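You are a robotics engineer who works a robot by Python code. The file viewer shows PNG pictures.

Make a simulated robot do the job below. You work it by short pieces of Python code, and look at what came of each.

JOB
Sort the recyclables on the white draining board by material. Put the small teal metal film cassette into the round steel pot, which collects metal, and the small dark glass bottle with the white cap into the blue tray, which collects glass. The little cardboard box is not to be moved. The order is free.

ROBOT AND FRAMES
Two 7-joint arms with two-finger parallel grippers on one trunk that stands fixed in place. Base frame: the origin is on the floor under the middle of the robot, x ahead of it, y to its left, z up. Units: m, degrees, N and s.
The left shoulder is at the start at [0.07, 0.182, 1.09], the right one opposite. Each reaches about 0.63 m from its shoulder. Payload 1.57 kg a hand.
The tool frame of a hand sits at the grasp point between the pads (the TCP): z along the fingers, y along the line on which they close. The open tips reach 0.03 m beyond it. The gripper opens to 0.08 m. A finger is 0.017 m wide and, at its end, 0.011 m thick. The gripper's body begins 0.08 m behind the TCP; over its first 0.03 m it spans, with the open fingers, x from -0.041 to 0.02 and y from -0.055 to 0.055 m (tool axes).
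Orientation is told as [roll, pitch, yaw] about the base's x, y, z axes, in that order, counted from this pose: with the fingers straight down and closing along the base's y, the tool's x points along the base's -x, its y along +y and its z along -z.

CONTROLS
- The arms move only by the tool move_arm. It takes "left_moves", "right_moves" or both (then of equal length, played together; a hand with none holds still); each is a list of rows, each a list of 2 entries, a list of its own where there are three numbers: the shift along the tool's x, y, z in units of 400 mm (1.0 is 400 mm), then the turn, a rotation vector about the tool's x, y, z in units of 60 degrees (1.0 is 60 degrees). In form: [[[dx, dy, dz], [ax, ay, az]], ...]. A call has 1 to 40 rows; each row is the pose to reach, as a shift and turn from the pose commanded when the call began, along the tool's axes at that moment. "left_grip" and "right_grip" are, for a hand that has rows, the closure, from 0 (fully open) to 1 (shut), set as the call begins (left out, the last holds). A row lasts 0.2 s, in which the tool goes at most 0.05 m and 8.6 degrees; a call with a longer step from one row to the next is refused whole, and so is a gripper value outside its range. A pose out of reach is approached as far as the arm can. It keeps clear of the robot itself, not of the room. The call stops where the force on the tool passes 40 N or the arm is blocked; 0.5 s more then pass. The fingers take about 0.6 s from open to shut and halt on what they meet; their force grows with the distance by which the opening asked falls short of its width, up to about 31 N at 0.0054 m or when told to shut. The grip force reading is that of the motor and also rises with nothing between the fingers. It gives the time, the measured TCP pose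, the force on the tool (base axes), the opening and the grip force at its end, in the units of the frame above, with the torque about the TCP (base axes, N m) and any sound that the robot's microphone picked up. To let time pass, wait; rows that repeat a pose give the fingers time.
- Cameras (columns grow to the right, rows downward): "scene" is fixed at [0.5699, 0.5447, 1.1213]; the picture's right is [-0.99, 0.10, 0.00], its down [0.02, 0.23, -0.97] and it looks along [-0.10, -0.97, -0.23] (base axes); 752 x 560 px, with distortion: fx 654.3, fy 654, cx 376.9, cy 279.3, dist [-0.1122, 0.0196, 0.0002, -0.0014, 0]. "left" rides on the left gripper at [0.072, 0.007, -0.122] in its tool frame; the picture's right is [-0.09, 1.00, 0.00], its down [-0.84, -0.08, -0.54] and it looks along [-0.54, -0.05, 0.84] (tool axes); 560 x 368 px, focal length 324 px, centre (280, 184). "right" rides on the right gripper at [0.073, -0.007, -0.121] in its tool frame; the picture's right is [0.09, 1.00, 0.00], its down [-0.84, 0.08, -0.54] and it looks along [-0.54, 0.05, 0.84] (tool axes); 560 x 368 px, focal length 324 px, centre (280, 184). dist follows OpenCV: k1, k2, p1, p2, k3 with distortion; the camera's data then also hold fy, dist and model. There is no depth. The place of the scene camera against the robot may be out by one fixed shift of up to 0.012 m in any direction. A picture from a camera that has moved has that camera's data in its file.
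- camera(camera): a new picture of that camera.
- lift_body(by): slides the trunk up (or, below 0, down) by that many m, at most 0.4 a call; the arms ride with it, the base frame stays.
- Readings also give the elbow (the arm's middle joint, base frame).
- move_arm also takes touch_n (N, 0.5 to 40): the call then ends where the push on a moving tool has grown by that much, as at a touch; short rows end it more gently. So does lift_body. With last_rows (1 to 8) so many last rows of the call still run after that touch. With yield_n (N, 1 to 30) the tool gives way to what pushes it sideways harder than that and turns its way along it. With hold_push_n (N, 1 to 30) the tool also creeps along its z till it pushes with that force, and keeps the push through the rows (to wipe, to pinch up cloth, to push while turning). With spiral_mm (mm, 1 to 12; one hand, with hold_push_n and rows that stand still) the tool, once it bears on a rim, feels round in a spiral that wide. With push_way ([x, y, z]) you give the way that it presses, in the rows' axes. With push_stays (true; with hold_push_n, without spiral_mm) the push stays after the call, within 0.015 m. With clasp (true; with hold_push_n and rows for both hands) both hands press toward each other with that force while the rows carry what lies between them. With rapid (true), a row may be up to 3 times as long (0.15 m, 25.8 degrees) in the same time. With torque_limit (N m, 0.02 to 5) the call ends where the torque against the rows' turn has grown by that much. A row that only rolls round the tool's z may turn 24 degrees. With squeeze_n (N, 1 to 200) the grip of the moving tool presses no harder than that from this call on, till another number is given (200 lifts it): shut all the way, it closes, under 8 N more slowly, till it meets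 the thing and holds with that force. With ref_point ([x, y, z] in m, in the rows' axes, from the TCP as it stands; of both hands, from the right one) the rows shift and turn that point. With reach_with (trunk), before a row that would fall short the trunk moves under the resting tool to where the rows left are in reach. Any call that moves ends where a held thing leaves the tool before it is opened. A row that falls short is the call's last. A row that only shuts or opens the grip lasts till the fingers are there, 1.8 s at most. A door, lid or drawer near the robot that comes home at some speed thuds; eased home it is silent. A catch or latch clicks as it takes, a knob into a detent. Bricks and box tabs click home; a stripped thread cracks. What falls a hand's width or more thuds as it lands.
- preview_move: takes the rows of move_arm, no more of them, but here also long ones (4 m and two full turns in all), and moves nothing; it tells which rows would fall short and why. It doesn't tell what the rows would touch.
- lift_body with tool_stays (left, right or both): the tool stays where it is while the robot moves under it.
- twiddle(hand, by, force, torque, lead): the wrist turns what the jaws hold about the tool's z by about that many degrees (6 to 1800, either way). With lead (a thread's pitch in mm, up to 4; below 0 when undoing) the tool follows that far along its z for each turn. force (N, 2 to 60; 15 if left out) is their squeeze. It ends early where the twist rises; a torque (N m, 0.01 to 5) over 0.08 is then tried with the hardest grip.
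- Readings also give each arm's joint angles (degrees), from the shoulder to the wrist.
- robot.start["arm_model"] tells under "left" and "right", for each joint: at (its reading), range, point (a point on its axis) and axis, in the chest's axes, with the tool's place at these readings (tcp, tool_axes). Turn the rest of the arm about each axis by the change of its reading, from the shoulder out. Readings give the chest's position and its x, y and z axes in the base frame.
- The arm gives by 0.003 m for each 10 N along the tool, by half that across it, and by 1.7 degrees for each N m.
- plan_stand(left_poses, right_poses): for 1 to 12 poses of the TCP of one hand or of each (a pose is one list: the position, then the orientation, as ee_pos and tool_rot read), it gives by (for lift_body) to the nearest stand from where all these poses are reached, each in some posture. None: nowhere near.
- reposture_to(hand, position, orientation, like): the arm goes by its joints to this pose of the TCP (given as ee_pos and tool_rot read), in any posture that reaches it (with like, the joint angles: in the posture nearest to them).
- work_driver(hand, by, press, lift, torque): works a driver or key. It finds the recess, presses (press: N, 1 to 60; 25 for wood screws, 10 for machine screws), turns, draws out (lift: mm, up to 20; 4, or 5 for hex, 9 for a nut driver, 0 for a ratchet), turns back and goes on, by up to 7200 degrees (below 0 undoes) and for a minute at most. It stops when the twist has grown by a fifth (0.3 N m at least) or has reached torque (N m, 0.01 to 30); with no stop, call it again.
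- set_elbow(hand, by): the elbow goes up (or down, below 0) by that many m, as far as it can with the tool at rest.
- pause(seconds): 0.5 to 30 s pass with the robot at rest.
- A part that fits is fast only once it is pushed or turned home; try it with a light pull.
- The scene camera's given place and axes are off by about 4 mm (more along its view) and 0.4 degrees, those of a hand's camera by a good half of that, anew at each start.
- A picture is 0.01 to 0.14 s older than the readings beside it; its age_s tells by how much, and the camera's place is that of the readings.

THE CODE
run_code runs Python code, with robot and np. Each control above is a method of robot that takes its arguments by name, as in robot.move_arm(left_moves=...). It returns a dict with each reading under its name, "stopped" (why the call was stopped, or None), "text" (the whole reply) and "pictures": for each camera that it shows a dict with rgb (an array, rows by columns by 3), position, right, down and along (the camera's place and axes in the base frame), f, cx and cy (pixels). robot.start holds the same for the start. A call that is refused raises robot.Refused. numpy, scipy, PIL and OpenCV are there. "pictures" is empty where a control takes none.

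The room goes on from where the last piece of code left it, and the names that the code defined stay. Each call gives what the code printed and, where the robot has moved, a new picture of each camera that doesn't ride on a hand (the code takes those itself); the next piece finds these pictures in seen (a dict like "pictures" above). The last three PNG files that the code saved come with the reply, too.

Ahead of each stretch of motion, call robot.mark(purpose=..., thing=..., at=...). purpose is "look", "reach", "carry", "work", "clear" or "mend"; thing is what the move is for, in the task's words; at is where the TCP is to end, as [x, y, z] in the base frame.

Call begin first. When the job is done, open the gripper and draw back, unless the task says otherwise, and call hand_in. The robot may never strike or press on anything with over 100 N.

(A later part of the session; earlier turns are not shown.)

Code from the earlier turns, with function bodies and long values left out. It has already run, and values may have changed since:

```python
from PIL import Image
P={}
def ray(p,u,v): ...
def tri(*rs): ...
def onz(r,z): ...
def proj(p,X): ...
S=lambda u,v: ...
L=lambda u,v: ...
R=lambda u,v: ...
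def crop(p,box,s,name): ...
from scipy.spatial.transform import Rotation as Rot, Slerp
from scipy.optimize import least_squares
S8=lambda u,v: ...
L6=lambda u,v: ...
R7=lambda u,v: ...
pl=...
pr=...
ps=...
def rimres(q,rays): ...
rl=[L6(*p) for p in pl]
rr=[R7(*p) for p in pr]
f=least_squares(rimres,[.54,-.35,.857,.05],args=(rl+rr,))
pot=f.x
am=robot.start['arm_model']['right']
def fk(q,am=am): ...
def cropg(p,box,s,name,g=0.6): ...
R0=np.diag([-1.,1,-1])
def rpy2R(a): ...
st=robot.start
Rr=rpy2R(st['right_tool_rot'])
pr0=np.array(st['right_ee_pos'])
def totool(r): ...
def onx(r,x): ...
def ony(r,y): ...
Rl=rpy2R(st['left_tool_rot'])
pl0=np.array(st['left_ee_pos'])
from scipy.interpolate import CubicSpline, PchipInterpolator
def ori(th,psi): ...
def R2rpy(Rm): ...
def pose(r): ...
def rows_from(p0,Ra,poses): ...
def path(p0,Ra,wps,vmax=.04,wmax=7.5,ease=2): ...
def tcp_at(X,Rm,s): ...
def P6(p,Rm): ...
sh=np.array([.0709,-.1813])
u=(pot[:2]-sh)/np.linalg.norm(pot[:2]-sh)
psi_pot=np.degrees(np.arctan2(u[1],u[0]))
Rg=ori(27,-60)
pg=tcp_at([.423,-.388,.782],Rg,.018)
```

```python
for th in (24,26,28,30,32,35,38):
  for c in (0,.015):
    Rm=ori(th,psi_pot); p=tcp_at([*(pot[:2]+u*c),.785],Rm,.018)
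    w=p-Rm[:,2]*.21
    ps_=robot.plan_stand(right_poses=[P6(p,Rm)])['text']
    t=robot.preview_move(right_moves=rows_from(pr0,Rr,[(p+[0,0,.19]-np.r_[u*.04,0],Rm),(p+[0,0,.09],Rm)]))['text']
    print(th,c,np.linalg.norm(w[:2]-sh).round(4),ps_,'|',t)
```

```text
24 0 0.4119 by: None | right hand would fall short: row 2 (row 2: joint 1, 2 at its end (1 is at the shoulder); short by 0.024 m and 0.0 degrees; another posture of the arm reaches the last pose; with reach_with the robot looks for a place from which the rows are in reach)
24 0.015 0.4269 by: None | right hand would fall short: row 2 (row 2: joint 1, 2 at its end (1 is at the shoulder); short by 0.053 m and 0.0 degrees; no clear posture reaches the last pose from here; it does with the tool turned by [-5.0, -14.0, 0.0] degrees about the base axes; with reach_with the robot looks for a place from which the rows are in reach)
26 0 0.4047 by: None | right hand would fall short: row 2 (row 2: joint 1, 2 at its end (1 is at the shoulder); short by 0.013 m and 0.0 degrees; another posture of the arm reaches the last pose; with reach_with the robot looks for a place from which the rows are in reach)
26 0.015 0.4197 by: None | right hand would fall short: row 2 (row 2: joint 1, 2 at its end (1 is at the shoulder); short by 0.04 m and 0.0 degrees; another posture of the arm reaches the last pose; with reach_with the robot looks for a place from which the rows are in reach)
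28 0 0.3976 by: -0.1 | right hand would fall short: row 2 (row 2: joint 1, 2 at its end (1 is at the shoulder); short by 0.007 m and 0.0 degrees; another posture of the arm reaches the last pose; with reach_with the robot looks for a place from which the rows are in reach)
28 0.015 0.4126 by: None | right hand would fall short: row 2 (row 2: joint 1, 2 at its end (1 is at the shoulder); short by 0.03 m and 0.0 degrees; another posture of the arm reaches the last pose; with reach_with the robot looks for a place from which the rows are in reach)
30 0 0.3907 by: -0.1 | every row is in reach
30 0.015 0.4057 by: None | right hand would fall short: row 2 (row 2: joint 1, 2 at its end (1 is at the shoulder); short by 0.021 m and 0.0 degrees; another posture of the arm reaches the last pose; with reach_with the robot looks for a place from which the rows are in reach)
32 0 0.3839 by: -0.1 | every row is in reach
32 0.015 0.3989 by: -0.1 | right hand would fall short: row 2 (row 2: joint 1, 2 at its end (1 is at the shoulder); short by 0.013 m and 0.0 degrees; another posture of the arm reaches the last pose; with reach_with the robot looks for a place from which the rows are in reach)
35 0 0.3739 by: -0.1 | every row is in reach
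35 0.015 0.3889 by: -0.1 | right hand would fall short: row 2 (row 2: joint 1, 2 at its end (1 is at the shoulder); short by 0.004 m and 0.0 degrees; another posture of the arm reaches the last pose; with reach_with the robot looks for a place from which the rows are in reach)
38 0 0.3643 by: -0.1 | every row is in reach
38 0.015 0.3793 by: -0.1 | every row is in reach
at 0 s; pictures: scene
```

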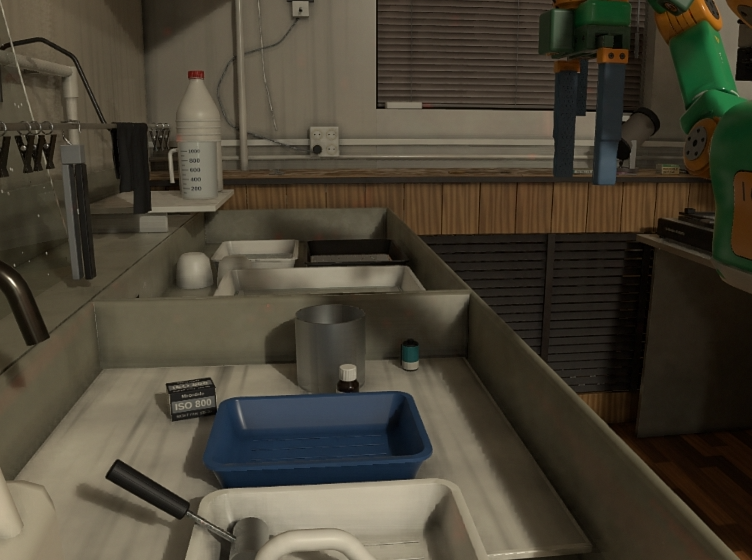

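```python
lo,hi=np.array(am['range']).T
def ik(p,Rm,q0,chest,wreg=1e-5):
    def f(q):
        a,B,_=fk(q); return np.r_[(a+chest-p),0.2*Rot.from_matrix(B@Rm.T).as_rotvec(),wreg*(q-q0)]
    s=least_squares(f,np.clip(q0,lo+1,hi-1),bounds=(lo,hi)); return s.x,np.linalg.norm(s.fun[:6])
ch0=np.array(st['chest position']); ch=ch0+[0,0,-.08]
rng=np.random.default_rng(0)
Rp=ori(27,psi_pot); pp=tcp_at([*(pot[:2]+u*.015),.785],Rp,.018)
pre=pg-Rg[:,2]*.08
for nm,p,Rm in [('pot',pp,Rp),('pre',pre,Rg)]:
    out=[]
    for k in range(50):
        q,e=ik(p,Rm,rng.uniform(lo,hi),ch,1e-6)
        if e<1e-3: out.append(np.r_[q,fk(q)[2][3]+ch])
    out.sort(key=lambda a:a[2]); print(nm)
    for o in out: print(o[:7].round(),o[7:].round(3))
```

```text
pot
[  95.   32. -121.   31.  -71.   53. -162.] [ 0.266 -0.282  1.015]
[  92.   34. -111.   31.  100.  -56.   18.] [ 0.265 -0.284  1.011]
[  89.   34. -101.   31.   91.  -58.   19.] [ 0.264 -0.286  1.005]
[ 89.  34. -99.  31.  90. -59.  19.] [ 0.264 -0.286  1.005]
[  89.   34.  -99.   31.  -90.   59. -161.] [ 0.264 -0.286  1.005]
[  87.   34.  -92.   31.  -96.   60. -162.] [ 0.264 -0.286  1.001]
[ 87.  34. -91.  31.  83. -61.  18.] [ 0.264 -0.286  1.   ]
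[  85.   34.  -83.   31. -103.   62. -162.] [ 0.263 -0.286  0.996]
[ 82.  34. -74.  31.  69. -65.  17.] [ 0.263 -0.285  0.992]
[  80.   33.  -65.   31. -118.   67. -164.] [ 0.264 -0.284  0.987]
[  74.   28.  -34.   31. -144.   72. -169.] [ 0.266 -0.274  0.973]
[ 73.  28. -31.  31.  33. -73.  10.] [ 0.267 -0.273  0.972]
[ 73.  28. -30.  31.  32. -73.  10.] [ 0.267 -0.272  0.972]
[ 72.  25. -20.  31.  24. -74.   7.] [ 0.268 -0.268  0.969]
[ 71.  22.  -5.  31.  10. -76.   3.] [ 0.271 -0.26   0.966]
[ 71.  18.   7.  31.  -1. -76.  -0.] [ 0.273 -0.253  0.965]
[ 81.   6.  69.  31. 121.  67. 164.] [ 0.285 -0.224  0.986]
[ 84.   5.  82.  31. 108.  64. 162.] [ 0.286 -0.222  0.993]
[ 86.   5.  90.  31. 101.  62. 162.] [ 0.286 -0.222  0.998]
[ 87.   5.  90.  31. 100.  61. 162.] [ 0.286 -0.222  0.999]
[ 88.   5.  97.  31.  93.  59. 161.] [ 0.286 -0.222  1.003]
[ 89.   5.  97.  31. -87. -59. -19.] [ 0.286 -0.222  1.003]
[ 89.   5. 100.  31. -89. -59. -19.] [ 0.286 -0.222  1.004]
[ 91.   5. 107.  31. -97. -56. -18.] [ 0.286 -0.223  1.009]
[ 91.   6. 108.  31.  82.  56. 162.] [ 0.286 -0.224  1.01 ]
[ 93.   6. 113.  31.  77.  55. 162.] [ 0.286 -0.225  1.012]
[ 97.   9. 133.  31.  54.  50. 165.] [ 0.284 -0.231  1.023]
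[ 100.   12.  146.   31. -141.  -47.  -12.] [ 0.282 -0.237  1.028]
pre
[ 140.   54. -147.  102.  -93.   75.  -81.] [ 0.175 -0.349  1.107]
[ 140.   54. -147.  102.  -93.   75.  -81.] [ 0.175 -0.349  1.107]
[ 121.   63. -118.  102.   76.  -90.   96.] [ 0.177 -0.367  1.062]
[ 112.   65. -107.  102. -107.   94.  -85.] [ 0.178 -0.369  1.048]
[ 107.   65. -100.  102. -109.   97.  -86.] [ 0.179 -0.37   1.04 ]
[  92.   65.  -81.  102.   66. -103.   92.] [ 0.182 -0.37   1.019]
[  83.   64.  -69.  102. -118.  107.  -90.] [ 0.185 -0.369  1.005]
[  80.   64.  -66.  102. -119.  108.  -91.] [ 0.186 -0.368  1.001]
[  66.   59.  -46.  102. -127.  115.  -96.] [ 0.193 -0.36   0.975]
[  66.   59.  -46.  102.   53. -115.   84.] [ 0.192 -0.36   0.975]
[  66.   59.  -46.  102.   53. -115.   84.] [ 0.192 -0.36   0.975]
[  66.   59.  -46.  102.   53. -115.   84.] [ 0.192 -0.36   0.975]
[  66.   59.  -46.  102.   53. -115.   84.] [ 0.192 -0.36   0.975]
[-30. 147.   7. 102. 106. -52.  96.] [ 0.182 -0.298  1.161]
[-30. 147.   7. 102. 106. -52.  96.] [ 0.182 -0.298  1.161]
[-30. 147.   7. 102. 106. -52.  96.] [ 0.182 -0.298  1.161]
[-30. 147.   7. 102. 106. -52.  96.] [ 0.182 -0.298  1.161]
[-30. 147.   7. 102. -74.  52. -84.] [ 0.182 -0.298  1.16 ]
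[-30. 147.   7. 102. -74.  52. -84.] [ 0.182 -0.298  1.16 ]
[-30. 147.   7. 102. -74.  52. -84.] [ 0.182 -0.298  1.16 ]
[-30. 147.   7. 102. -74.  52. -84.] [ 0.182 -0.298  1.16 ]
[-30. 147.   7. 102. -74.  52. -84.] [ 0.182 -0.298  1.16 ]
[-30. 145.   8. 102. -76.  54. -84.] [ 0.181 -0.303  1.157]
[-33. 136.  19. 102.  95. -64.  98.] [ 0.177 -0.328  1.136]
[  56.   -7.   30.  102.  -53. -115.    3.] [ 0.263 -0.164  0.906]
[  56.   -7.   30.  102.  -53. -115.    3.] [ 0.263 -0.164  0.906]
[  56.   -7.   30.  102.  -53. -115.    3.] [ 0.263 -0.164  0.906]
[  56.   -7.   30.  102.  -53. -115.    3.] [ 0.263 -0.164  0.906]
[ 70. -23.  52. 102. -72. -95.  -8.] [ 0.271 -0.112  0.954]
[ 70. -23.  52. 102. -72. -95.  -8.] [ 0.271 -0.112  0.954]
[ 70. -23.  52. 102. -72. -95.  -8.] [ 0.271 -0.112  0.954]
[ 70. -23.  52. 102. 108.  95. 172.] [ 0.271 -0.112  0.954]
[ 70. -23.  52. 102. 108.  95. 172.] [ 0.271 -0.112  0.954]
[ 70. -23.  52. 102. 108.  95. 172.] [ 0.271 -0.112  0.954]
[ 70. -23.  52. 102. 108.  95. 172.] [ 0.271 -0.112  0.954]
[ 128.  -23.  128.  102. -122.  -39.   -1.] [ 0.243 -0.112  1.128]
[ 129.  -22.  130.  102. -125.  -37.    1.] [ 0.241 -0.116  1.133]
[ 140.  -10.  147.  102.   21.   27. -154.] [ 0.224 -0.155  1.166]
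[ 140.  -10.  147.  102. -159.  -27.   26.] [ 0.224 -0.155  1.166]
at 0 s; pictures: none, as the robot has not moved
```

```python
q0=np.array(st['right_joint angles'])
pre=pg-Rg[:,2]*.10; tgt=pre+[0,0,.08]
for seed in ([107,65,-100,102,-109,97,-86],[90,65,-80,102,-115,103,-88],[120,63,-118,102,-104,90,-84]):
    q1,e=ik(tgt,Rg,np.array(seed,float),ch0,1e-5); print('q1',q1.round(1),e)
    for s in np.linspace(0,1,9):
        a,B,pts=fk(q0+(q1-q0)*s); print('  ',(a+ch0).round(3),'z',B[:,2].round(2),'elbow',(pts[3]+ch0).round(2),'wrist',(pts[5]+ch0).round(2))
print(tgt,R2rpy(Rg))
```

```text
q1 [ 109.4   64.3  -98.5  103.6 -106.7  100.3  -84.8] 1.79800113670899e-07
   [ 0.215 -0.247  1.161] z [ 0. -0. -1.] elbow [ 0.05 -0.31  1.27] wrist [ 0.21 -0.25  1.37]
   [ 0.216 -0.307  1.139] z [ 0.09  0.07 -0.99] elbow [ 0.03 -0.34  1.23] wrist [ 0.2  -0.32  1.35]
   [ 0.219 -0.35   1.1  ] z [ 0.13  0.13 -0.98] elbow [ 0.02 -0.37  1.2 ] wrist [ 0.19 -0.38  1.31]
   [ 0.231 -0.373  1.052] z [ 0.13  0.17 -0.98] elbow [ 0.03 -0.39  1.16] wrist [ 0.2  -0.41  1.26]
   [ 0.253 -0.377  1.006] z [ 0.1   0.18 -0.98] elbow [ 0.05 -0.4   1.12] wrist [ 0.23 -0.42  1.21]
   [ 0.284 -0.369  0.97 ] z [ 0.07  0.13 -0.99] elbow [ 0.08 -0.4   1.1 ] wrist [ 0.27 -0.4   1.18]
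   [ 0.32  -0.356  0.95 ] z [ 0.07  0.01 -1.  ] elbow [ 0.12 -0.4   1.1 ] wrist [ 0.31 -0.36  1.16]
   [ 0.358 -0.346  0.948] z [ 0.12 -0.17 -0.98] elbow [ 0.15 -0.38  1.1 ] wrist [ 0.33 -0.31  1.15]
   [ 0.396 -0.342  0.967] z [ 0.23 -0.39 -0.89] elbow [ 0.18 -0.37  1.13] wrist [ 0.35 -0.26  1.15]
q1 [  93.4   64.1  -78.1  103.6 -112.7  107.3  -87.4] 2.1375056538227825e-07
   [ 0.215 -0.247  1.161] z [ 0. -0. -1.] elbow [ 0.05 -0.31  1.27] wrist [ 0.21 -0.25  1.37]
   [ 0.217 -0.305  1.14 ] z [ 0.08  0.04 -1.  ] elbow [ 0.03 -0.34  1.24] wrist [ 0.2  -0.31  1.35]
   [ 0.219 -0.35   1.104] z [ 0.11  0.08 -0.99] elbow [ 0.03 -0.37  1.2 ] wrist [ 0.2  -0.37  1.31]
   [ 0.229 -0.377  1.06 ] z [ 0.1   0.11 -0.99] elbow [ 0.03 -0.39  1.16] wrist [ 0.21 -0.4   1.27]
   [ 0.249 -0.387  1.015] z [ 0.08  0.1  -0.99] elbow [ 0.05 -0.4   1.13] wrist [ 0.23 -0.41  1.22]
   [ 0.278 -0.384  0.98 ] z [ 0.05  0.05 -1.  ] elbow [ 0.08 -0.4   1.11] wrist [ 0.27 -0.39  1.19]
   [ 0.313 -0.373  0.957] z [ 0.06 -0.06 -1.  ] elbow [ 0.12 -0.4   1.09] wrist [ 0.3  -0.36  1.17]
   [ 0.354 -0.358  0.953] z [ 0.11 -0.21 -0.97] elbow [ 0.15 -0.39  1.09] wrist [ 0.33 -0.31  1.16]
   [ 0.396 -0.342  0.967] z [ 0.23 -0.39 -0.89] elbow [ 0.19 -0.37  1.1 ] wrist [ 0.35 -0.26  1.15]
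q1 [ 123.    62.4 -116.3  103.6 -101.6   93.6  -83.1] 1.879276067522721e-07
   [ 0.215 -0.247  1.161] z [ 0. -0. -1.] elbow [ 0.05 -0.31  1.27] wrist [ 0.21 -0.25  1.37]
   [ 0.215 -0.308  1.138] z [ 0.11  0.09 -0.99] elbow [ 0.03 -0.34  1.23] wrist [ 0.19 -0.33  1.35]
   [ 0.22  -0.35   1.095] z [ 0.16  0.18 -0.97] elbow [ 0.02 -0.37  1.19] wrist [ 0.19 -0.39  1.3 ]
   [ 0.235 -0.367  1.044] z [ 0.16  0.24 -0.96] elbow [ 0.03 -0.39  1.15] wrist [ 0.2  -0.42  1.24]
   [ 0.262 -0.364  0.996] z [ 0.13  0.26 -0.96] elbow [ 0.05 -0.4   1.12] wrist [ 0.24 -0.42  1.2 ]
   [ 0.295 -0.349  0.961] z [ 0.09  0.21 -0.97] elbow [ 0.09 -0.4   1.1 ] wrist [ 0.28 -0.39  1.17]
   [ 0.329 -0.335  0.943] z [ 0.08  0.07 -0.99] elbow [ 0.12 -0.39  1.1 ] wrist [ 0.31 -0.35  1.15]
   [ 0.364 -0.331  0.944] z [ 0.12 -0.14 -0.98] elbow [ 0.15 -0.38  1.12] wrist [ 0.34 -0.3   1.15]
   [ 0.396 -0.342  0.967] z [ 0.23 -0.39 -0.89] elbow [ 0.18 -0.37  1.15] wrist [ 0.35 -0.26  1.15]
[ 0.39621456 -0.34160626  0.96713877] [  0. -27. -60.]
at 0 s; pictures: none, as the robot has not moved
```

```python
def show(r):
    print({k:r[k] for k in r if k.startswith('right') or k in('stopped','t','chest position')})
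    if 'sound' in r['text'] or 'thud' in r['text']: print(r['text'])
robot.mark(purpose='reach',thing='small teal metal film cassette',at=[float(x) for x in pg])
r=robot.reposture_to(hand='right',position=[float(x) for x in tgt],orientation=[0,-27,-60],like=[109,64,-98,104,-107,100,-85])
print(r['text'])
A1=robot.camera(camera='right')['pictures']['right']
cropg(A1,(0,0,560,368),2,'r.png',0.7)
```

```text
t: 3.6
left_ee_pos: [0.3298, -0.0107, 1.0973]
left_tool_rot: [0.1, 0.2, 0.0]
left_wrist_force: [0.0, 0.8, -0.7]
left_ft_torque: [0.0, -0.01, 0.0]
left_finger_gap: 0.0798
left_gripper_force: 0.2
left_joint angles: [123.1, -2.1, -76.7, 59.3, -65.1, 115.3, -109.0]
left_elbow: [0.2473, 0.1505, 1.2123]
right_ee_pos: [0.396, -0.3412, 0.9675]
right_tool_rot: [0.1, -26.9, -60.2]
right_wrist_force: [-1.6, 0.7, 0.8]
right_ft_torque: [-0.02, 0.0, 0.02]
right_finger_gap: 0.0799
right_gripper_force: 0.1
right_joint angles: [106.8, 64.4, -94.2, 104.2, -107.5, 102.5, -84.6]
right_elbow: [0.1796, -0.3676, 1.1203]
trunk travel left (down, up): [-0.728, 0.212]
chest position: [0.0023, -0.0013, 1.0897]
chest axes: [[1.0, 0.0, -0.0027], [0.0, 1.0, 0.0016], [0.0027, -0.0016, 1.0]]
at 4 s; pictures: scene, r.png
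```

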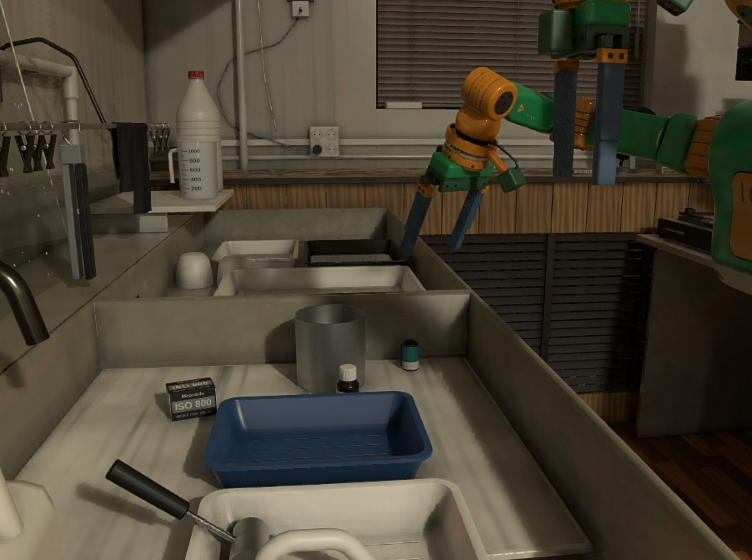

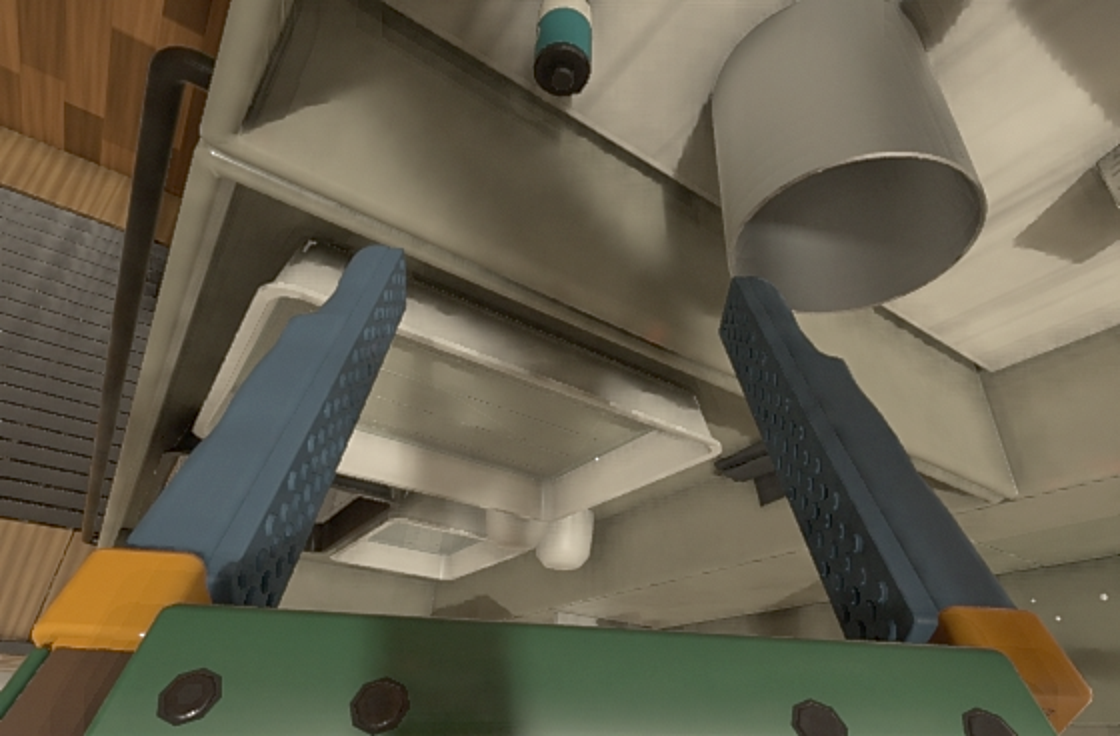

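```python
p1,R1=pose(r)
cropg(A1,(240,0,330,70),12,'r.png',0.6)
cropg(A1,(340,50,510,170),7,'l.png',0.7)
for dz in (.08,.10):
  for th,c in ((24,.01),(25,.012),(26,.015),(27,.015),(28,.015)):
    Rm=ori(th,psi_pot); p=tcp_at([*(pot[:2]+u*c),.785],Rm,.018)
    w=p-Rm[:,2]*.21
    t=robot.preview_move(right_moves=rows_from(p1,R1,[(p+[0,0,dz+.115]-np.r_[u*.02,0],Rm),(p+[0,0,dz+.06]-np.r_[u*.01,0],Rm),(p+[0,0,dz],Rm)]))['text']
    print(dz,th,c,np.linalg.norm(w[:2]-sh).round(4),'|',t)
```

```text
0.08 24 0.01 0.4219 | every row is in reach
0.08 25 0.012 0.4203 | every row is in reach
0.08 26 0.015 0.4197 | every row is in reach
0.08 27 0.015 0.4162 | every row is in reach
0.08 28 0.015 0.4126 | every row is in reach
0.1 24 0.01 0.4219 | every row is in reach
0.1 25 0.012 0.4203 | every row is in reach
0.1 26 0.015 0.4197 | every row is in reach
0.1 27 0.015 0.4162 | every row is in reach
0.1 28 0.015 0.4126 | every row is in reach
at 4 s; pictures: scene, r.png, l.png
```

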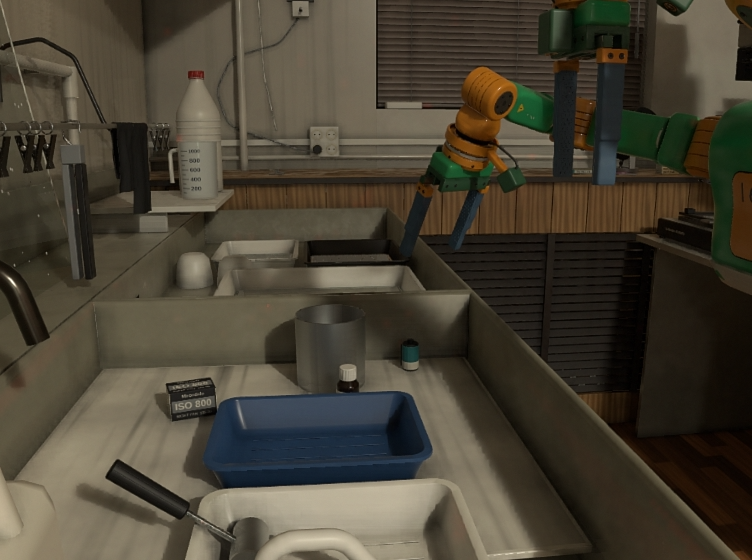

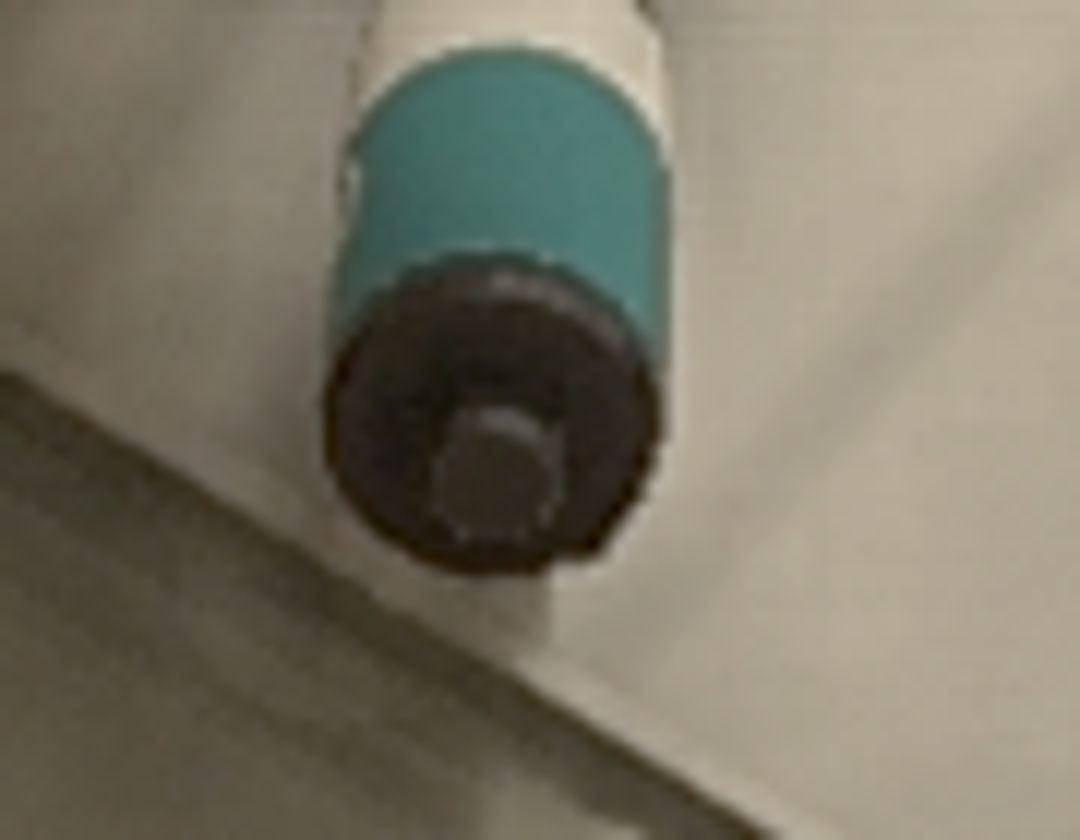

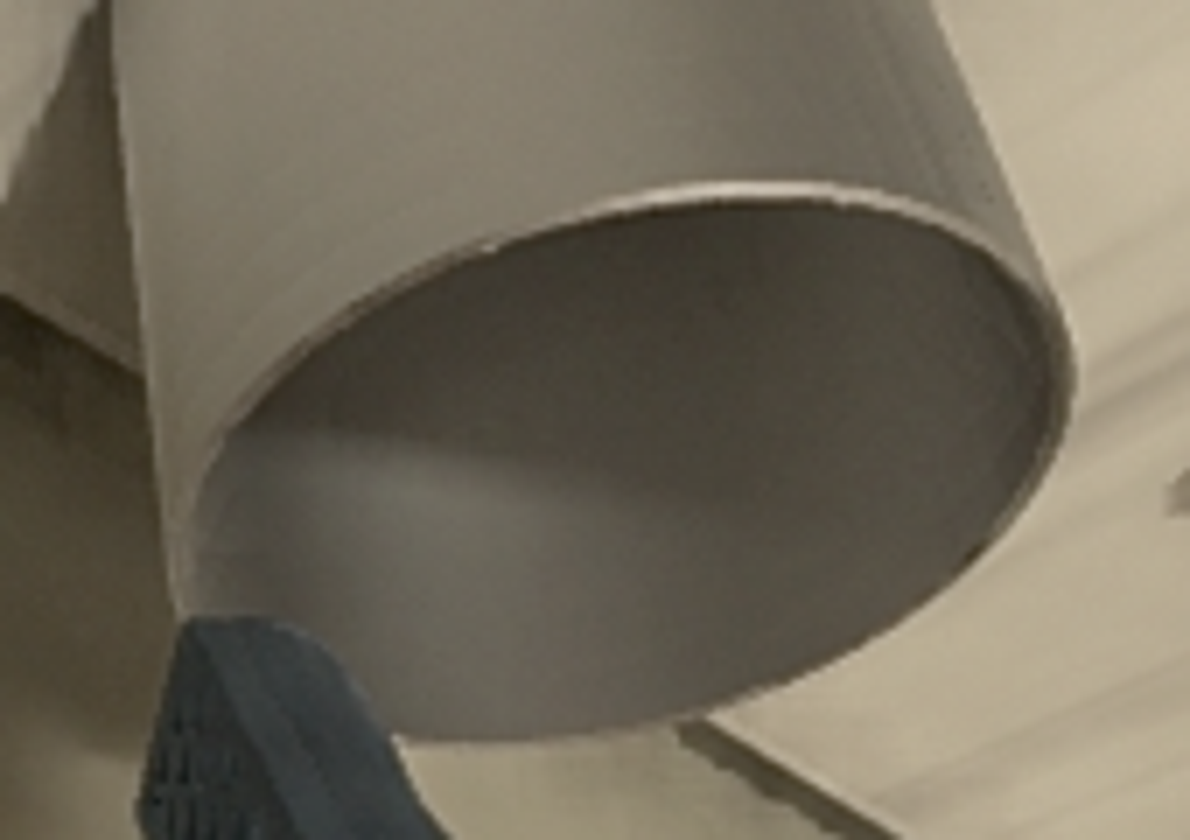

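```python
A1c=lambda u,v:ray(A1,240+u/12-.5,v/12-.5)
A1p=lambda u,v:ray(A1,340+u/7-.5,50+v/7-.5)
pa=[(175,555),(195,480),(250,395),(350,305),(480,238),(620,196),(770,181),(900,196),(1000,245),(1060,310),(1077,380),(1050,470),(970,570),(850,655),(700,716),(560,740),(420,742)]
ra=[A1p(*p) for p in pa]
f=least_squares(rimres,pot,args=(rl+rr+ra,)); print('rim',f.x.round(4),np.abs(f.fun).max())
f=least_squares(rimres,pot,args=(rr+ra,)); print('rim R only',f.x.round(4),np.abs(f.fun).max())
print('knob',tri(A1c(497,482),L6(148,250)))
robot.mark(purpose='reach',thing='small teal metal film cassette',at=[float(x) for x in pg])
r=robot.lift_body(by=-0.08); print(r['text'])
A2=robot.camera(camera='right')['pictures']['right']
cropg(A2,(0,0,560,368),2,'l.png',0.7)
cropg(A2,(230,30,340,150),8,'r.png',0.6)
```

```text
rim [ 0.5456 -0.3497  0.8528  0.0491] 0.0028718856377719995
rim R only [ 0.5476 -0.3506  0.8513  0.05  ] 0.0017171145076203057
knob (array([ 0.4296, -0.4039,  0.7766]), [0.0006, 0.0006])
t: 5.2
left_ee_pos: [0.3283, -0.0115, 1.0184]
left_tool_rot: [0.1, 0.2, -0.1]
left_wrist_force: [0.7, -1.0, -0.8]
left_ft_torque: [0.02, 0.04, 0.01]
left_finger_gap: 0.0798
left_gripper_force: 0.1
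left_joint angles: [122.8, -2.1, -76.3, 59.5, -65.5, 115.4, -108.8]
left_elbow: [0.2483, 0.1506, 1.132]
right_ee_pos: [0.3957, -0.3417, 0.8877]
right_tool_rot: [0.1, -26.9, -60.2]
right_wrist_force: [-0.2, -0.7, 0.2]
right_ft_torque: [0.01, 0.01, 0.01]
right_finger_gap: 0.0799
right_gripper_force: 0.2
right_joint angles: [106.9, 64.3, -94.7, 104.3, -107.5, 102.2, -84.4]
right_elbow: [0.1815, -0.3662, 1.0393]
trunk travel left (down, up): [-0.648, 0.292]
chest position: [0.0021, -0.0016, 1.0124]
chest axes: [[1.0, 0.0, -0.0024], [0.0, 1.0, 0.0016], [0.0024, -0.0016, 1.0]]
at 5 s; pictures: scene, l.png, r.png
```

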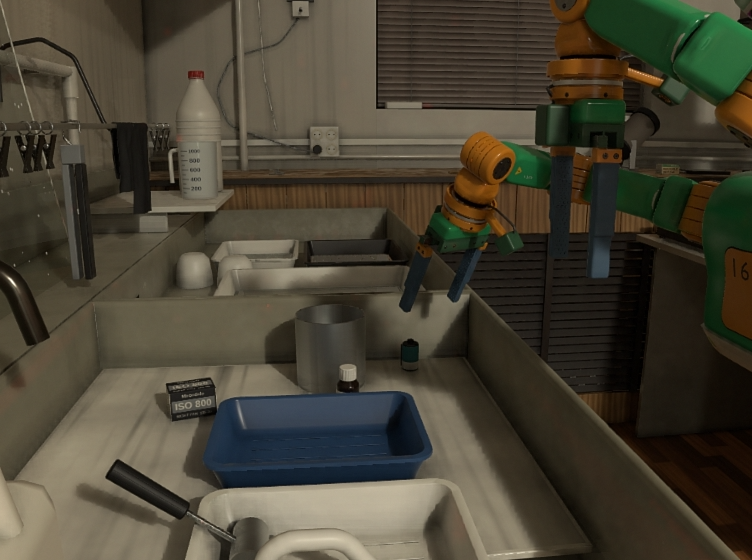

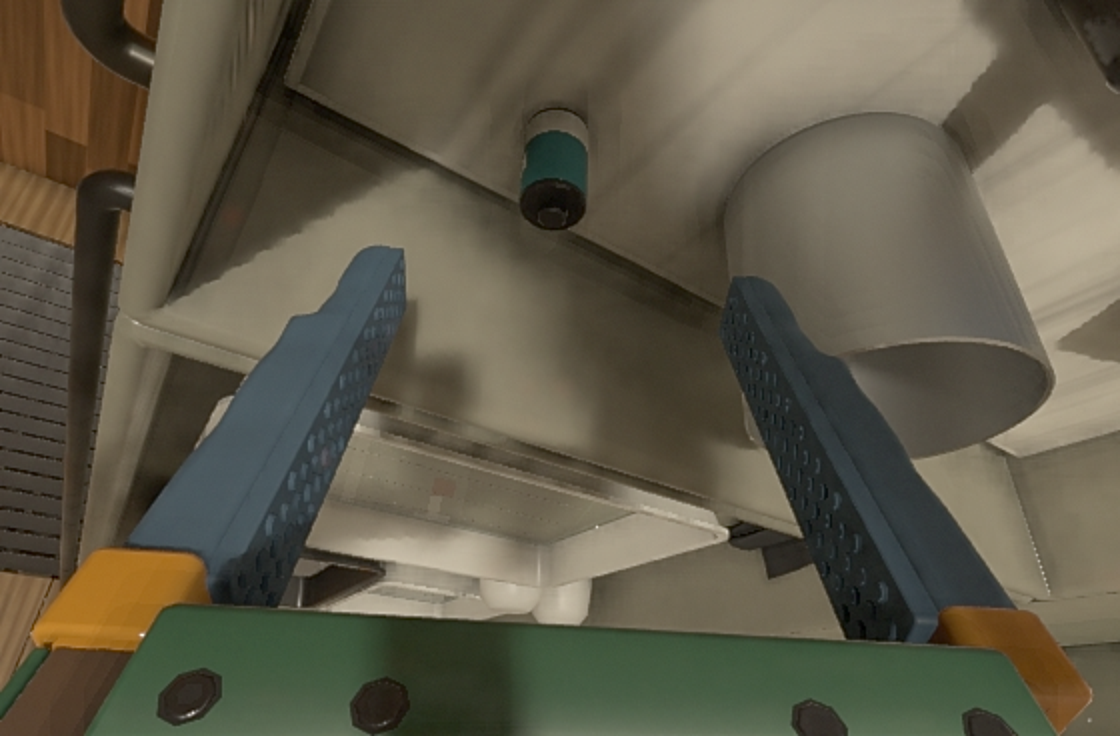

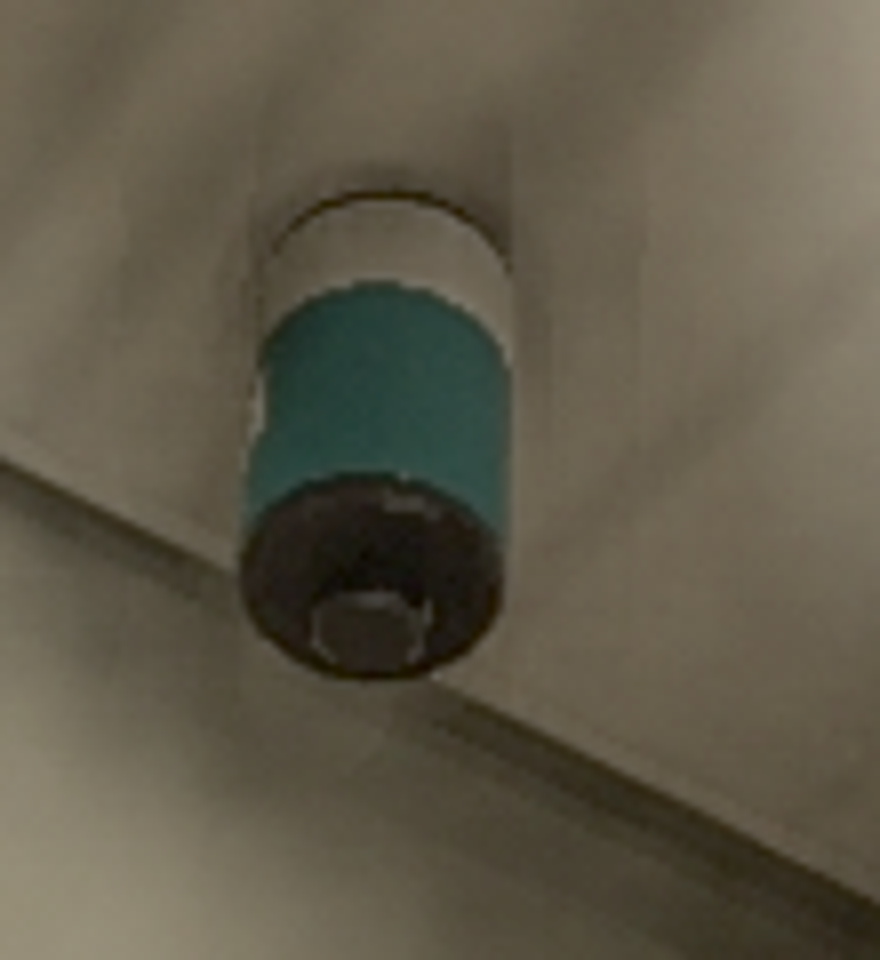

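```python
p2,R2=pose(r)
A2c=lambda u,v:ray(A2,230+u/8-.5,30+v/8-.5)
SC=dict(P['scene']); SC['position']=P['scene']['position']+np.array([0,0,-.0095])
S8c=lambda u,v:ray(SC,280+u/8-.5,295+v/8-.5)
print('knob A1A2',tri(A1c(497,482),A2c(368,633)))
print('knob all',tri(A1c(497,482),A2c(368,633),S8c(1043,356)))
print('knob A2 S',tri(A2c(368,633),S8c(1043,356)))
print('top A1A2',tri(A1c(494,425),A2c(371,586)), tri(A1c(494,425),A2c(371,586),S8c(1044,385)))
for z in (.785,.79,.795):
    print(z,onz(A2c(371,586),z),np.linalg.norm(onz(A2c(240,578),z)-onz(A2c(502,590),z)),'base front',onz(A2c(388,188),z-.042), 'scene base front',onz(S8c(1043,608),z-.042))
sc=seen['scene']
cropg(sc,(385,255,485,380),9,'s.png')
for y in (-.04,.04):
  for x in (-.0085,.0085):
    X=p2+R2@np.array([x,y,.03]); print(x,y,((proj(SC,X)-[385,255]+.5)*9).round(),(proj(A2,X)+.5)*2)
A2p=lambda u,v:ray(A2,u/2-.5,v/2-.5)
rb=[A2p(*p) for p in [(850,350),(900,342),(960,339),(1020,346),(1048,362),(1054,382),(1030,415),(985,440),(930,456)]]
f=least_squares(rimres,pot,args=(rr+ra+rb,)); print('rim R only',f.x.round(4),np.abs(f.fun).max())
for z in (.745,.748,.751): print(z,np.round(rimres([*f.x[:2],z,f.x[3]],[A2p(*p) for p in [(740,180),(780,143),(830,120),(880,112),(930,121)]]),4))
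```

```text
knob A1A2 (array([ 0.4234, -0.3932,  0.7944]), [0.0002, 0.0002])
knob all (array([ 0.4234, -0.3928,  0.7953]), [0.0002, 0.0005, 0.0007])
knob A2 S (array([ 0.4235, -0.3931,  0.7952]), [0.0006, 0.0006])
top A1A2 (array([ 0.4226, -0.3923,  0.7896]), [0.0001, 0.0001]) (array([ 0.4231, -0.3927,  0.7895]), [0.0005, 0.0003, 0.0008])
0.785 [ 0.4251 -0.3963  0.785 ] 0.02498999799919965 base front [ 0.4181 -0.3864  0.743 ] scene base front [ 0.4226 -0.3971  0.743 ]
0.79 [ 0.4225 -0.392   0.79  ] 0.024268910152703577 base front [ 0.4161 -0.3831  0.748 ] scene base front [ 0.4246 -0.3843  0.748 ]
0.795 [ 0.4198 -0.3876  0.795 ] 0.023686282950264658 base front [ 0.4141 -0.3798  0.753 ] scene base front [ 0.4266 -0.3716  0.753 ]
-0.0085 -0.04 [559. 378.] [403.93846204 305.09099046]
0.0085 -0.04 [619. 442.] [401.26913274 244.21470597]
-0.0085 0.04 [177. 453.] [703.91001734 329.75212386]
0.0085 0.04 [237. 521.] [718.0119181  271.68706557]
rim R only [ 0.5466 -0.3501  0.8523  0.0499] 0.0019611143370324505
0.745 [-0.0029 -0.0041 -0.0042 -0.0037 -0.0026]
0.748 [-0.0013 -0.0016 -0.0015 -0.0014 -0.0012]
0.751 [0.0004 0.0009 0.0012 0.001  0.0003]
at 5 s; pictures: s.png
```

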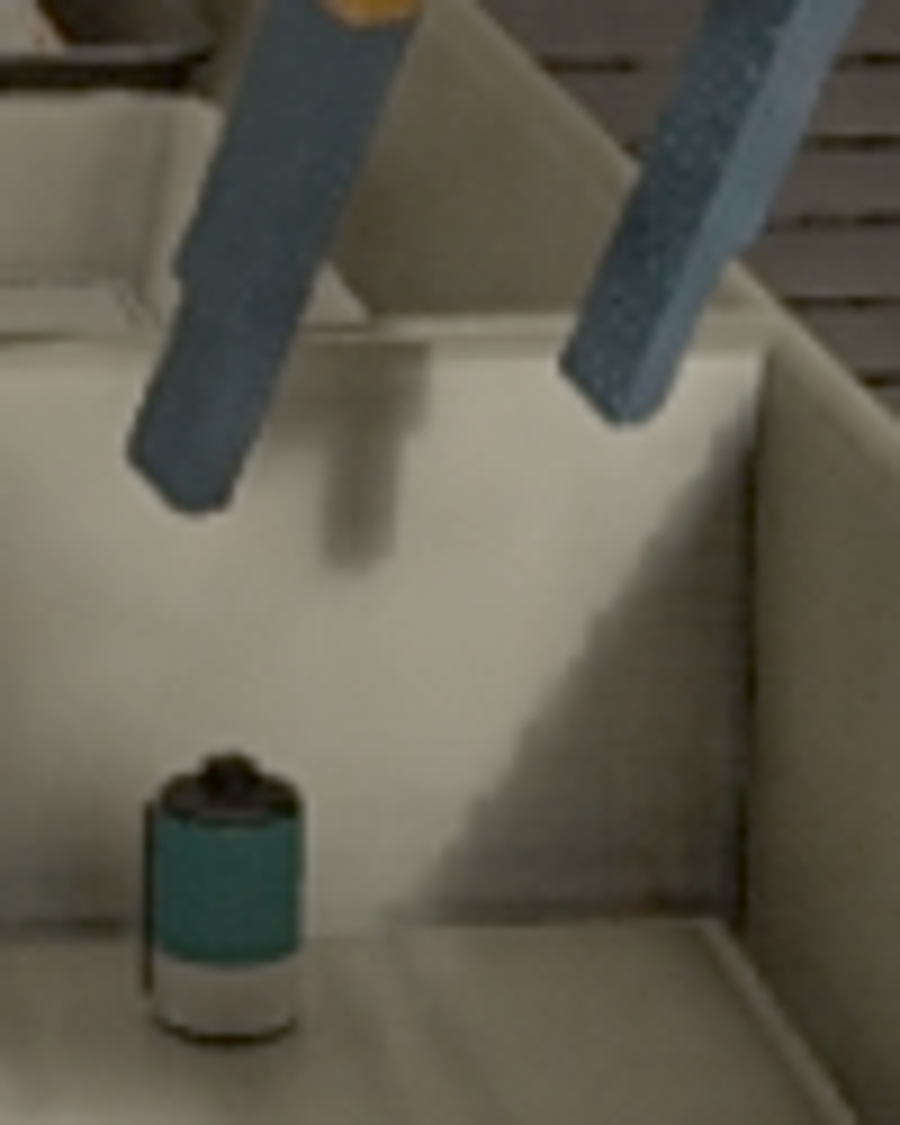

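```python
TH=26
Rg=ori(TH,-60); cass=np.array([.4225,-.393,.781]); pg=tcp_at(cass,Rg,.018)
def go(wps,grip=None,vmax=.04,wmax=7.5,ease=2,extra=0,**kw):
    global r
    p0,Ra=pose(r)
    ps=path(p0,Ra,wps,vmax,wmax,ease); ps+= [ps[-1]]*extra
    a=dict(right_moves=rows_from(p0,Ra,ps),**kw)
    if grip is not None: a['right_grip']=grip
    r=robot.move_arm(**a); print(len(ps),'rows'); show(r); print('err',(np.array(r['right_ee_pos'])-wps[-1][0]).round(4))
    return r
robot.mark(purpose='reach',thing='small teal metal film cassette',at=[float(x) for x in pg])
go([(pg-Rg[:,2]*.04,Rg),(pg,Rg)],grip=.45,vmax=.025)
A3=robot.camera(camera='right')['pictures']['right']
cropg(A3,(0,0,560,368),2,'r.png',0.7)
cropg(robot.camera(camera='scene')['pictures']['scene'],(360,260,480,390),8,'s.png')
```

```text
7 rows
{'stopped': None, 't': 7.0, 'right_ee_pos': [0.418, -0.386, 0.7951], 'right_tool_rot': [-0.3, -26.0, -59.5], 'right_wrist_force': [-0.2, -0.5, 0.2], 'right_ft_torque': [0.0, -0.01, 0.02], 'right_finger_gap': 0.0437, 'right_gripper_force': 0.0, 'right_joint angles': [92.6, 65.8, -99.9, 92.1, -115.6, 81.5, -90.4], 'right_elbow': [0.1791, -0.3717, 1.0107], "right joints allow a turn about the tool's z of": [270.0, -80.0], 'chest position': [0.0026, -0.0018, 1.0124]}
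err [-0.0006  0.0002 -0.0021]
at 7 s; pictures: scene, r.png, s.png
```

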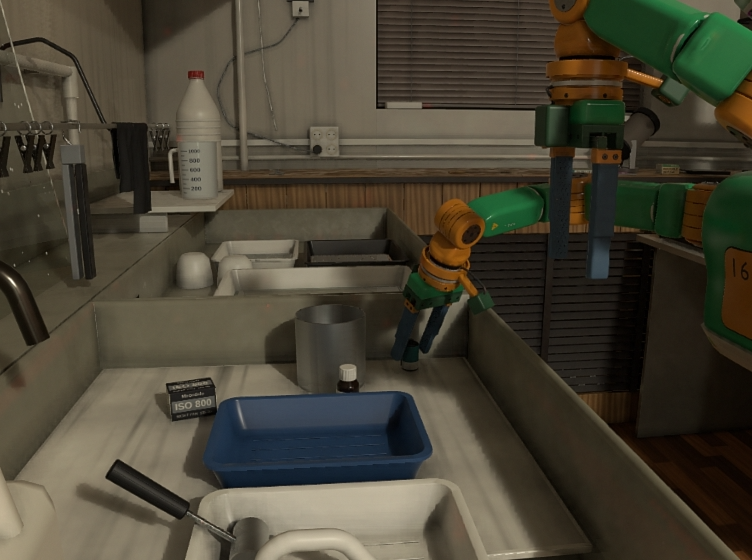

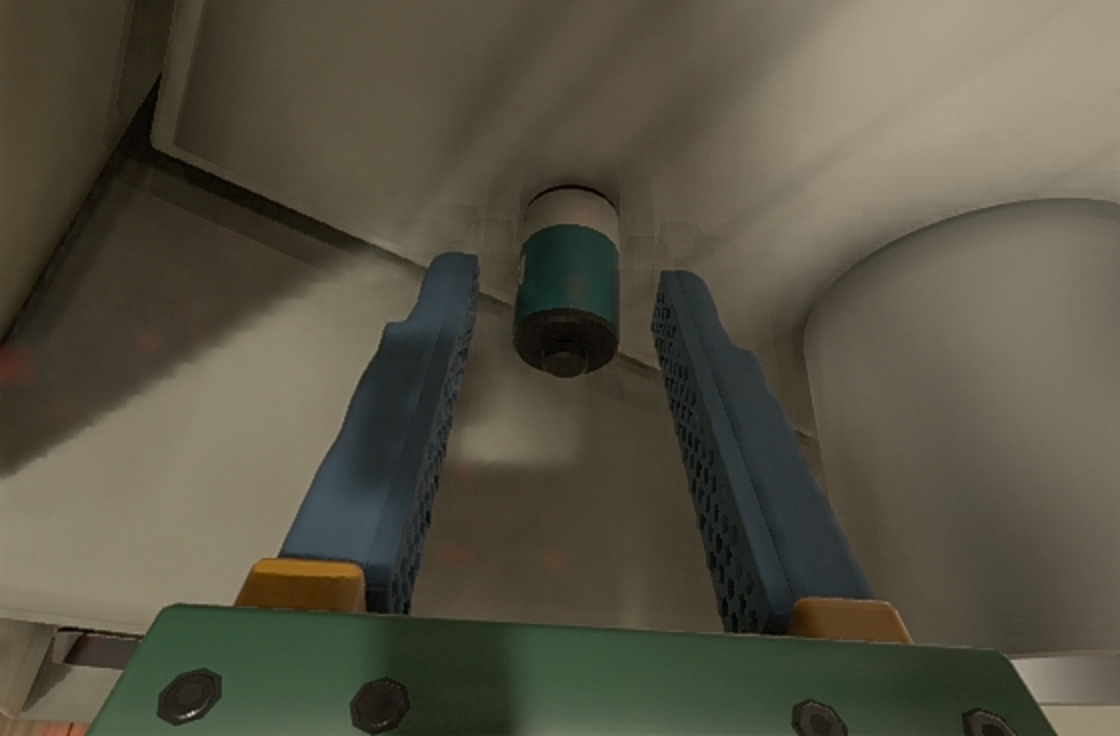

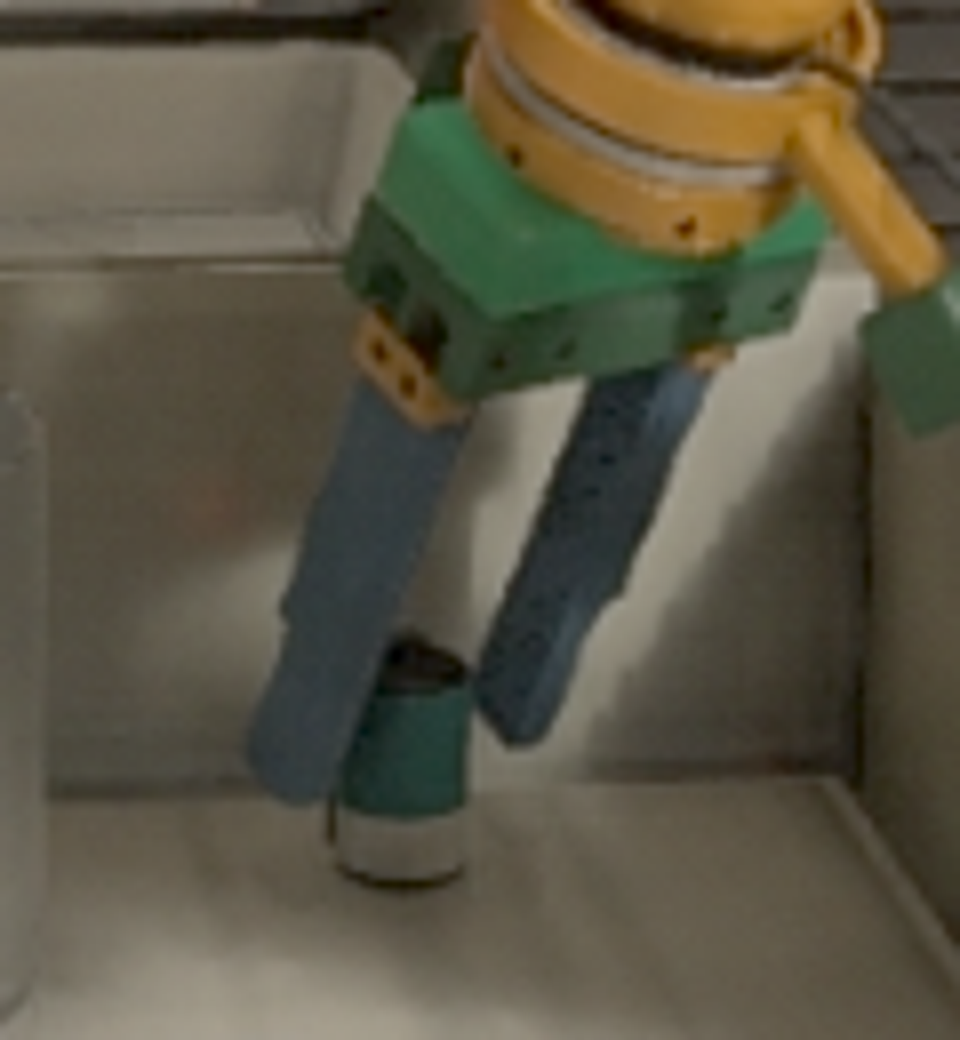

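```python
Z=[[0,0,0],[0,0,0]]
r=robot.move_arm(right_moves=[Z],right_grip=1.0,squeeze_n=12); show(r)
pG,RG=pose(r)
A4=robot.camera(camera='right')['pictures']['right']
cropg(A4,(0,0,560,368),2,'r.png',0.7)
print(tri(A1c(497,482),A2c(368,633),ray(A3,565/2-.5,363/2-.5)))
```

```text
{'stopped': None, 't': 8.3, 'right_ee_pos': [0.4183, -0.3861, 0.7955], 'right_tool_rot': [-0.1, -25.8, -59.7], 'right_wrist_force': [-0.2, 0.0, 0.0], 'right_mean force': [-0.04, -0.05, 0.02], 'right_ft_torque': [0.03, 0.04, -0.04], 'right_finger_gap': 0.0241, 'right_gripper_force': 10.2, 'right_joint angles': [92.6, 65.9, -99.8, 92.0, -115.4, 81.4, -90.6], 'right_elbow': [0.1776, -0.3717, 1.0121], "right joints allow a turn about the tool's z of": [270.0, -80.0], 'chest position': [0.0024, -0.0017, 1.0124]}
(array([ 0.4238, -0.3939,  0.7934]), [0.0002, 0.0002, 0.0001])
at 8 s; pictures: scene, r.png
```

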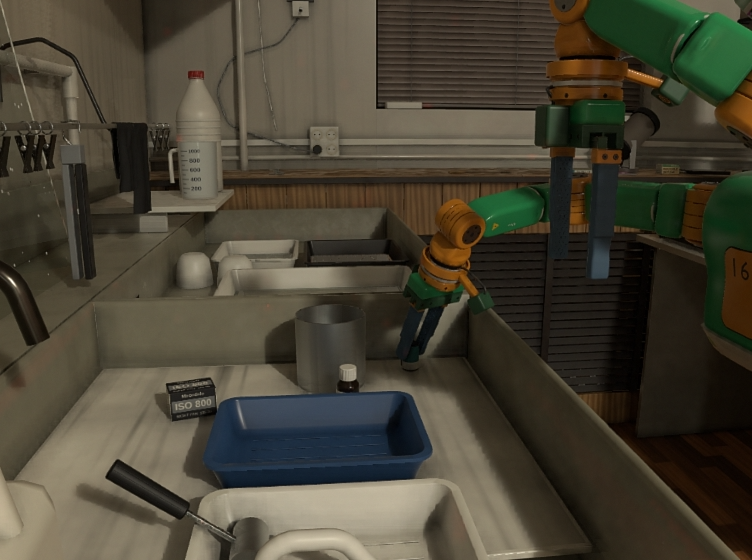

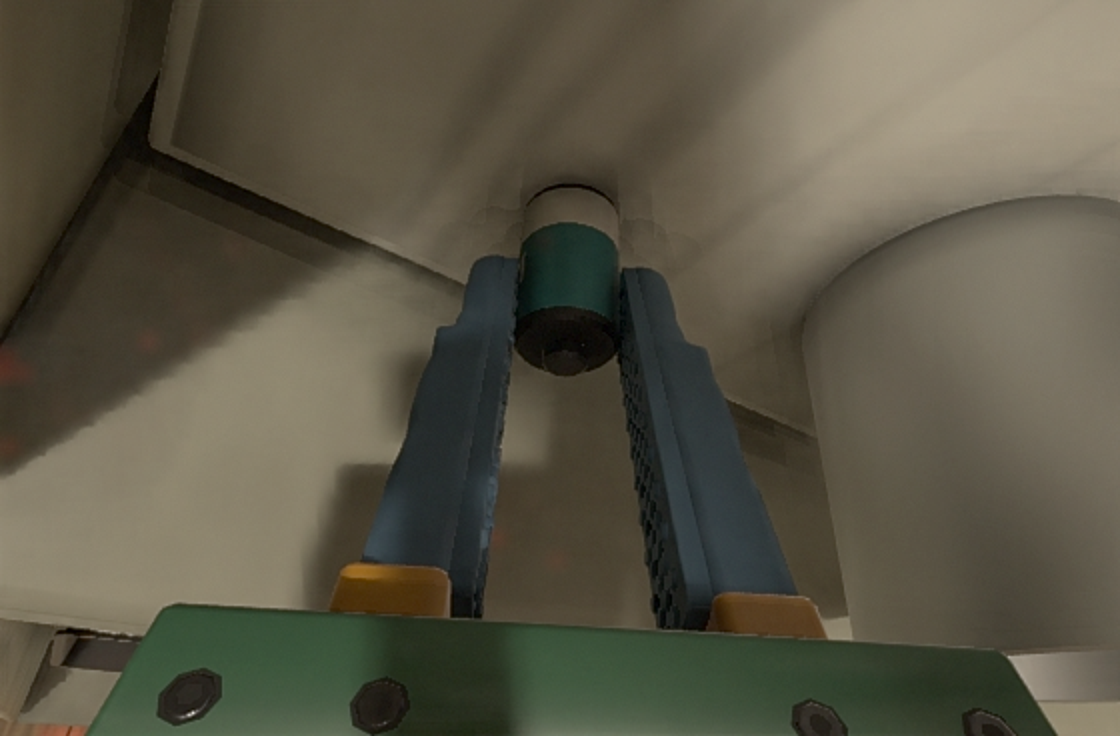

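```python
potc=np.array([.546,-.351]); Rp=ori(25.8,psi_pot)
def pot_tcp(c,z): return np.r_[potc+u*(c-.0081),z]
wps=[(np.array([.421,-.384,.86]),ori(25.8,-54)),(np.array([.462,-.365,.922]),ori(25.8,-37)),(pot_tcp(-.004,.915),Rp)]
p0,Ra=pose(r)
full=path(p0,Ra,wps)+[(pot_tcp(.005,.86),Rp),(pot_tcp(.013,.81),Rp),(pot_tcp(.013,.795),Rp)]
pv=robot.preview_move(right_moves=rows_from(p0,Ra,full))['text']; print(pv)
for p,_ in full: print(p.round(3))
if 'every row' in pv:
    robot.mark(purpose='carry',thing='small teal metal film cassette',at=[float(x) for x in pot_tcp(.013,.799)])
    go(wps)
    A5=robot.camera(camera='right')['pictures']['right']
    cropg(A5,(0,0,560,368),2,'r.png',0.7)
    cropg(robot.camera(camera='scene')['pictures']['scene'],(270,200,430,400),5,'s.png')
```

```text
every row is in reach
[ 0.418 -0.386  0.807]
[ 0.419 -0.385  0.831]
[ 0.422 -0.383  0.867]
[ 0.435 -0.376  0.899]
[ 0.454 -0.368  0.919]
[ 0.475 -0.361  0.922]
[ 0.502 -0.354  0.92 ]
[ 0.523 -0.349  0.917]
[ 0.535 -0.347  0.915]
[ 0.543 -0.35   0.86 ]
[ 0.551 -0.353  0.81 ]
[ 0.551 -0.353  0.795]
9 rows
{'stopped': None, 't': 10.7, 'right_ee_pos': [0.5344, -0.3467, 0.9163], 'right_tool_rot': [-0.3, -25.9, -19.5], 'right_wrist_force': [-0.7, -0.2, 0.2], 'right_ft_torque': [0.0, -0.02, 0.01], 'right_finger_gap': 0.024, 'right_gripper_force': 10.2, 'right_joint angles': [103.5, 38.4, -87.7, 41.0, -101.1, 80.8, -158.3], 'right_elbow': [0.2485, -0.3014, 1.0545], "right joints allow a turn about the tool's z of": [330.0, -10.0], 'chest position': [0.0045, -0.0013, 1.0105]}
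err [-0.0002  0.0002  0.0013]
at 11 s; pictures: scene, r.png, s.png
```

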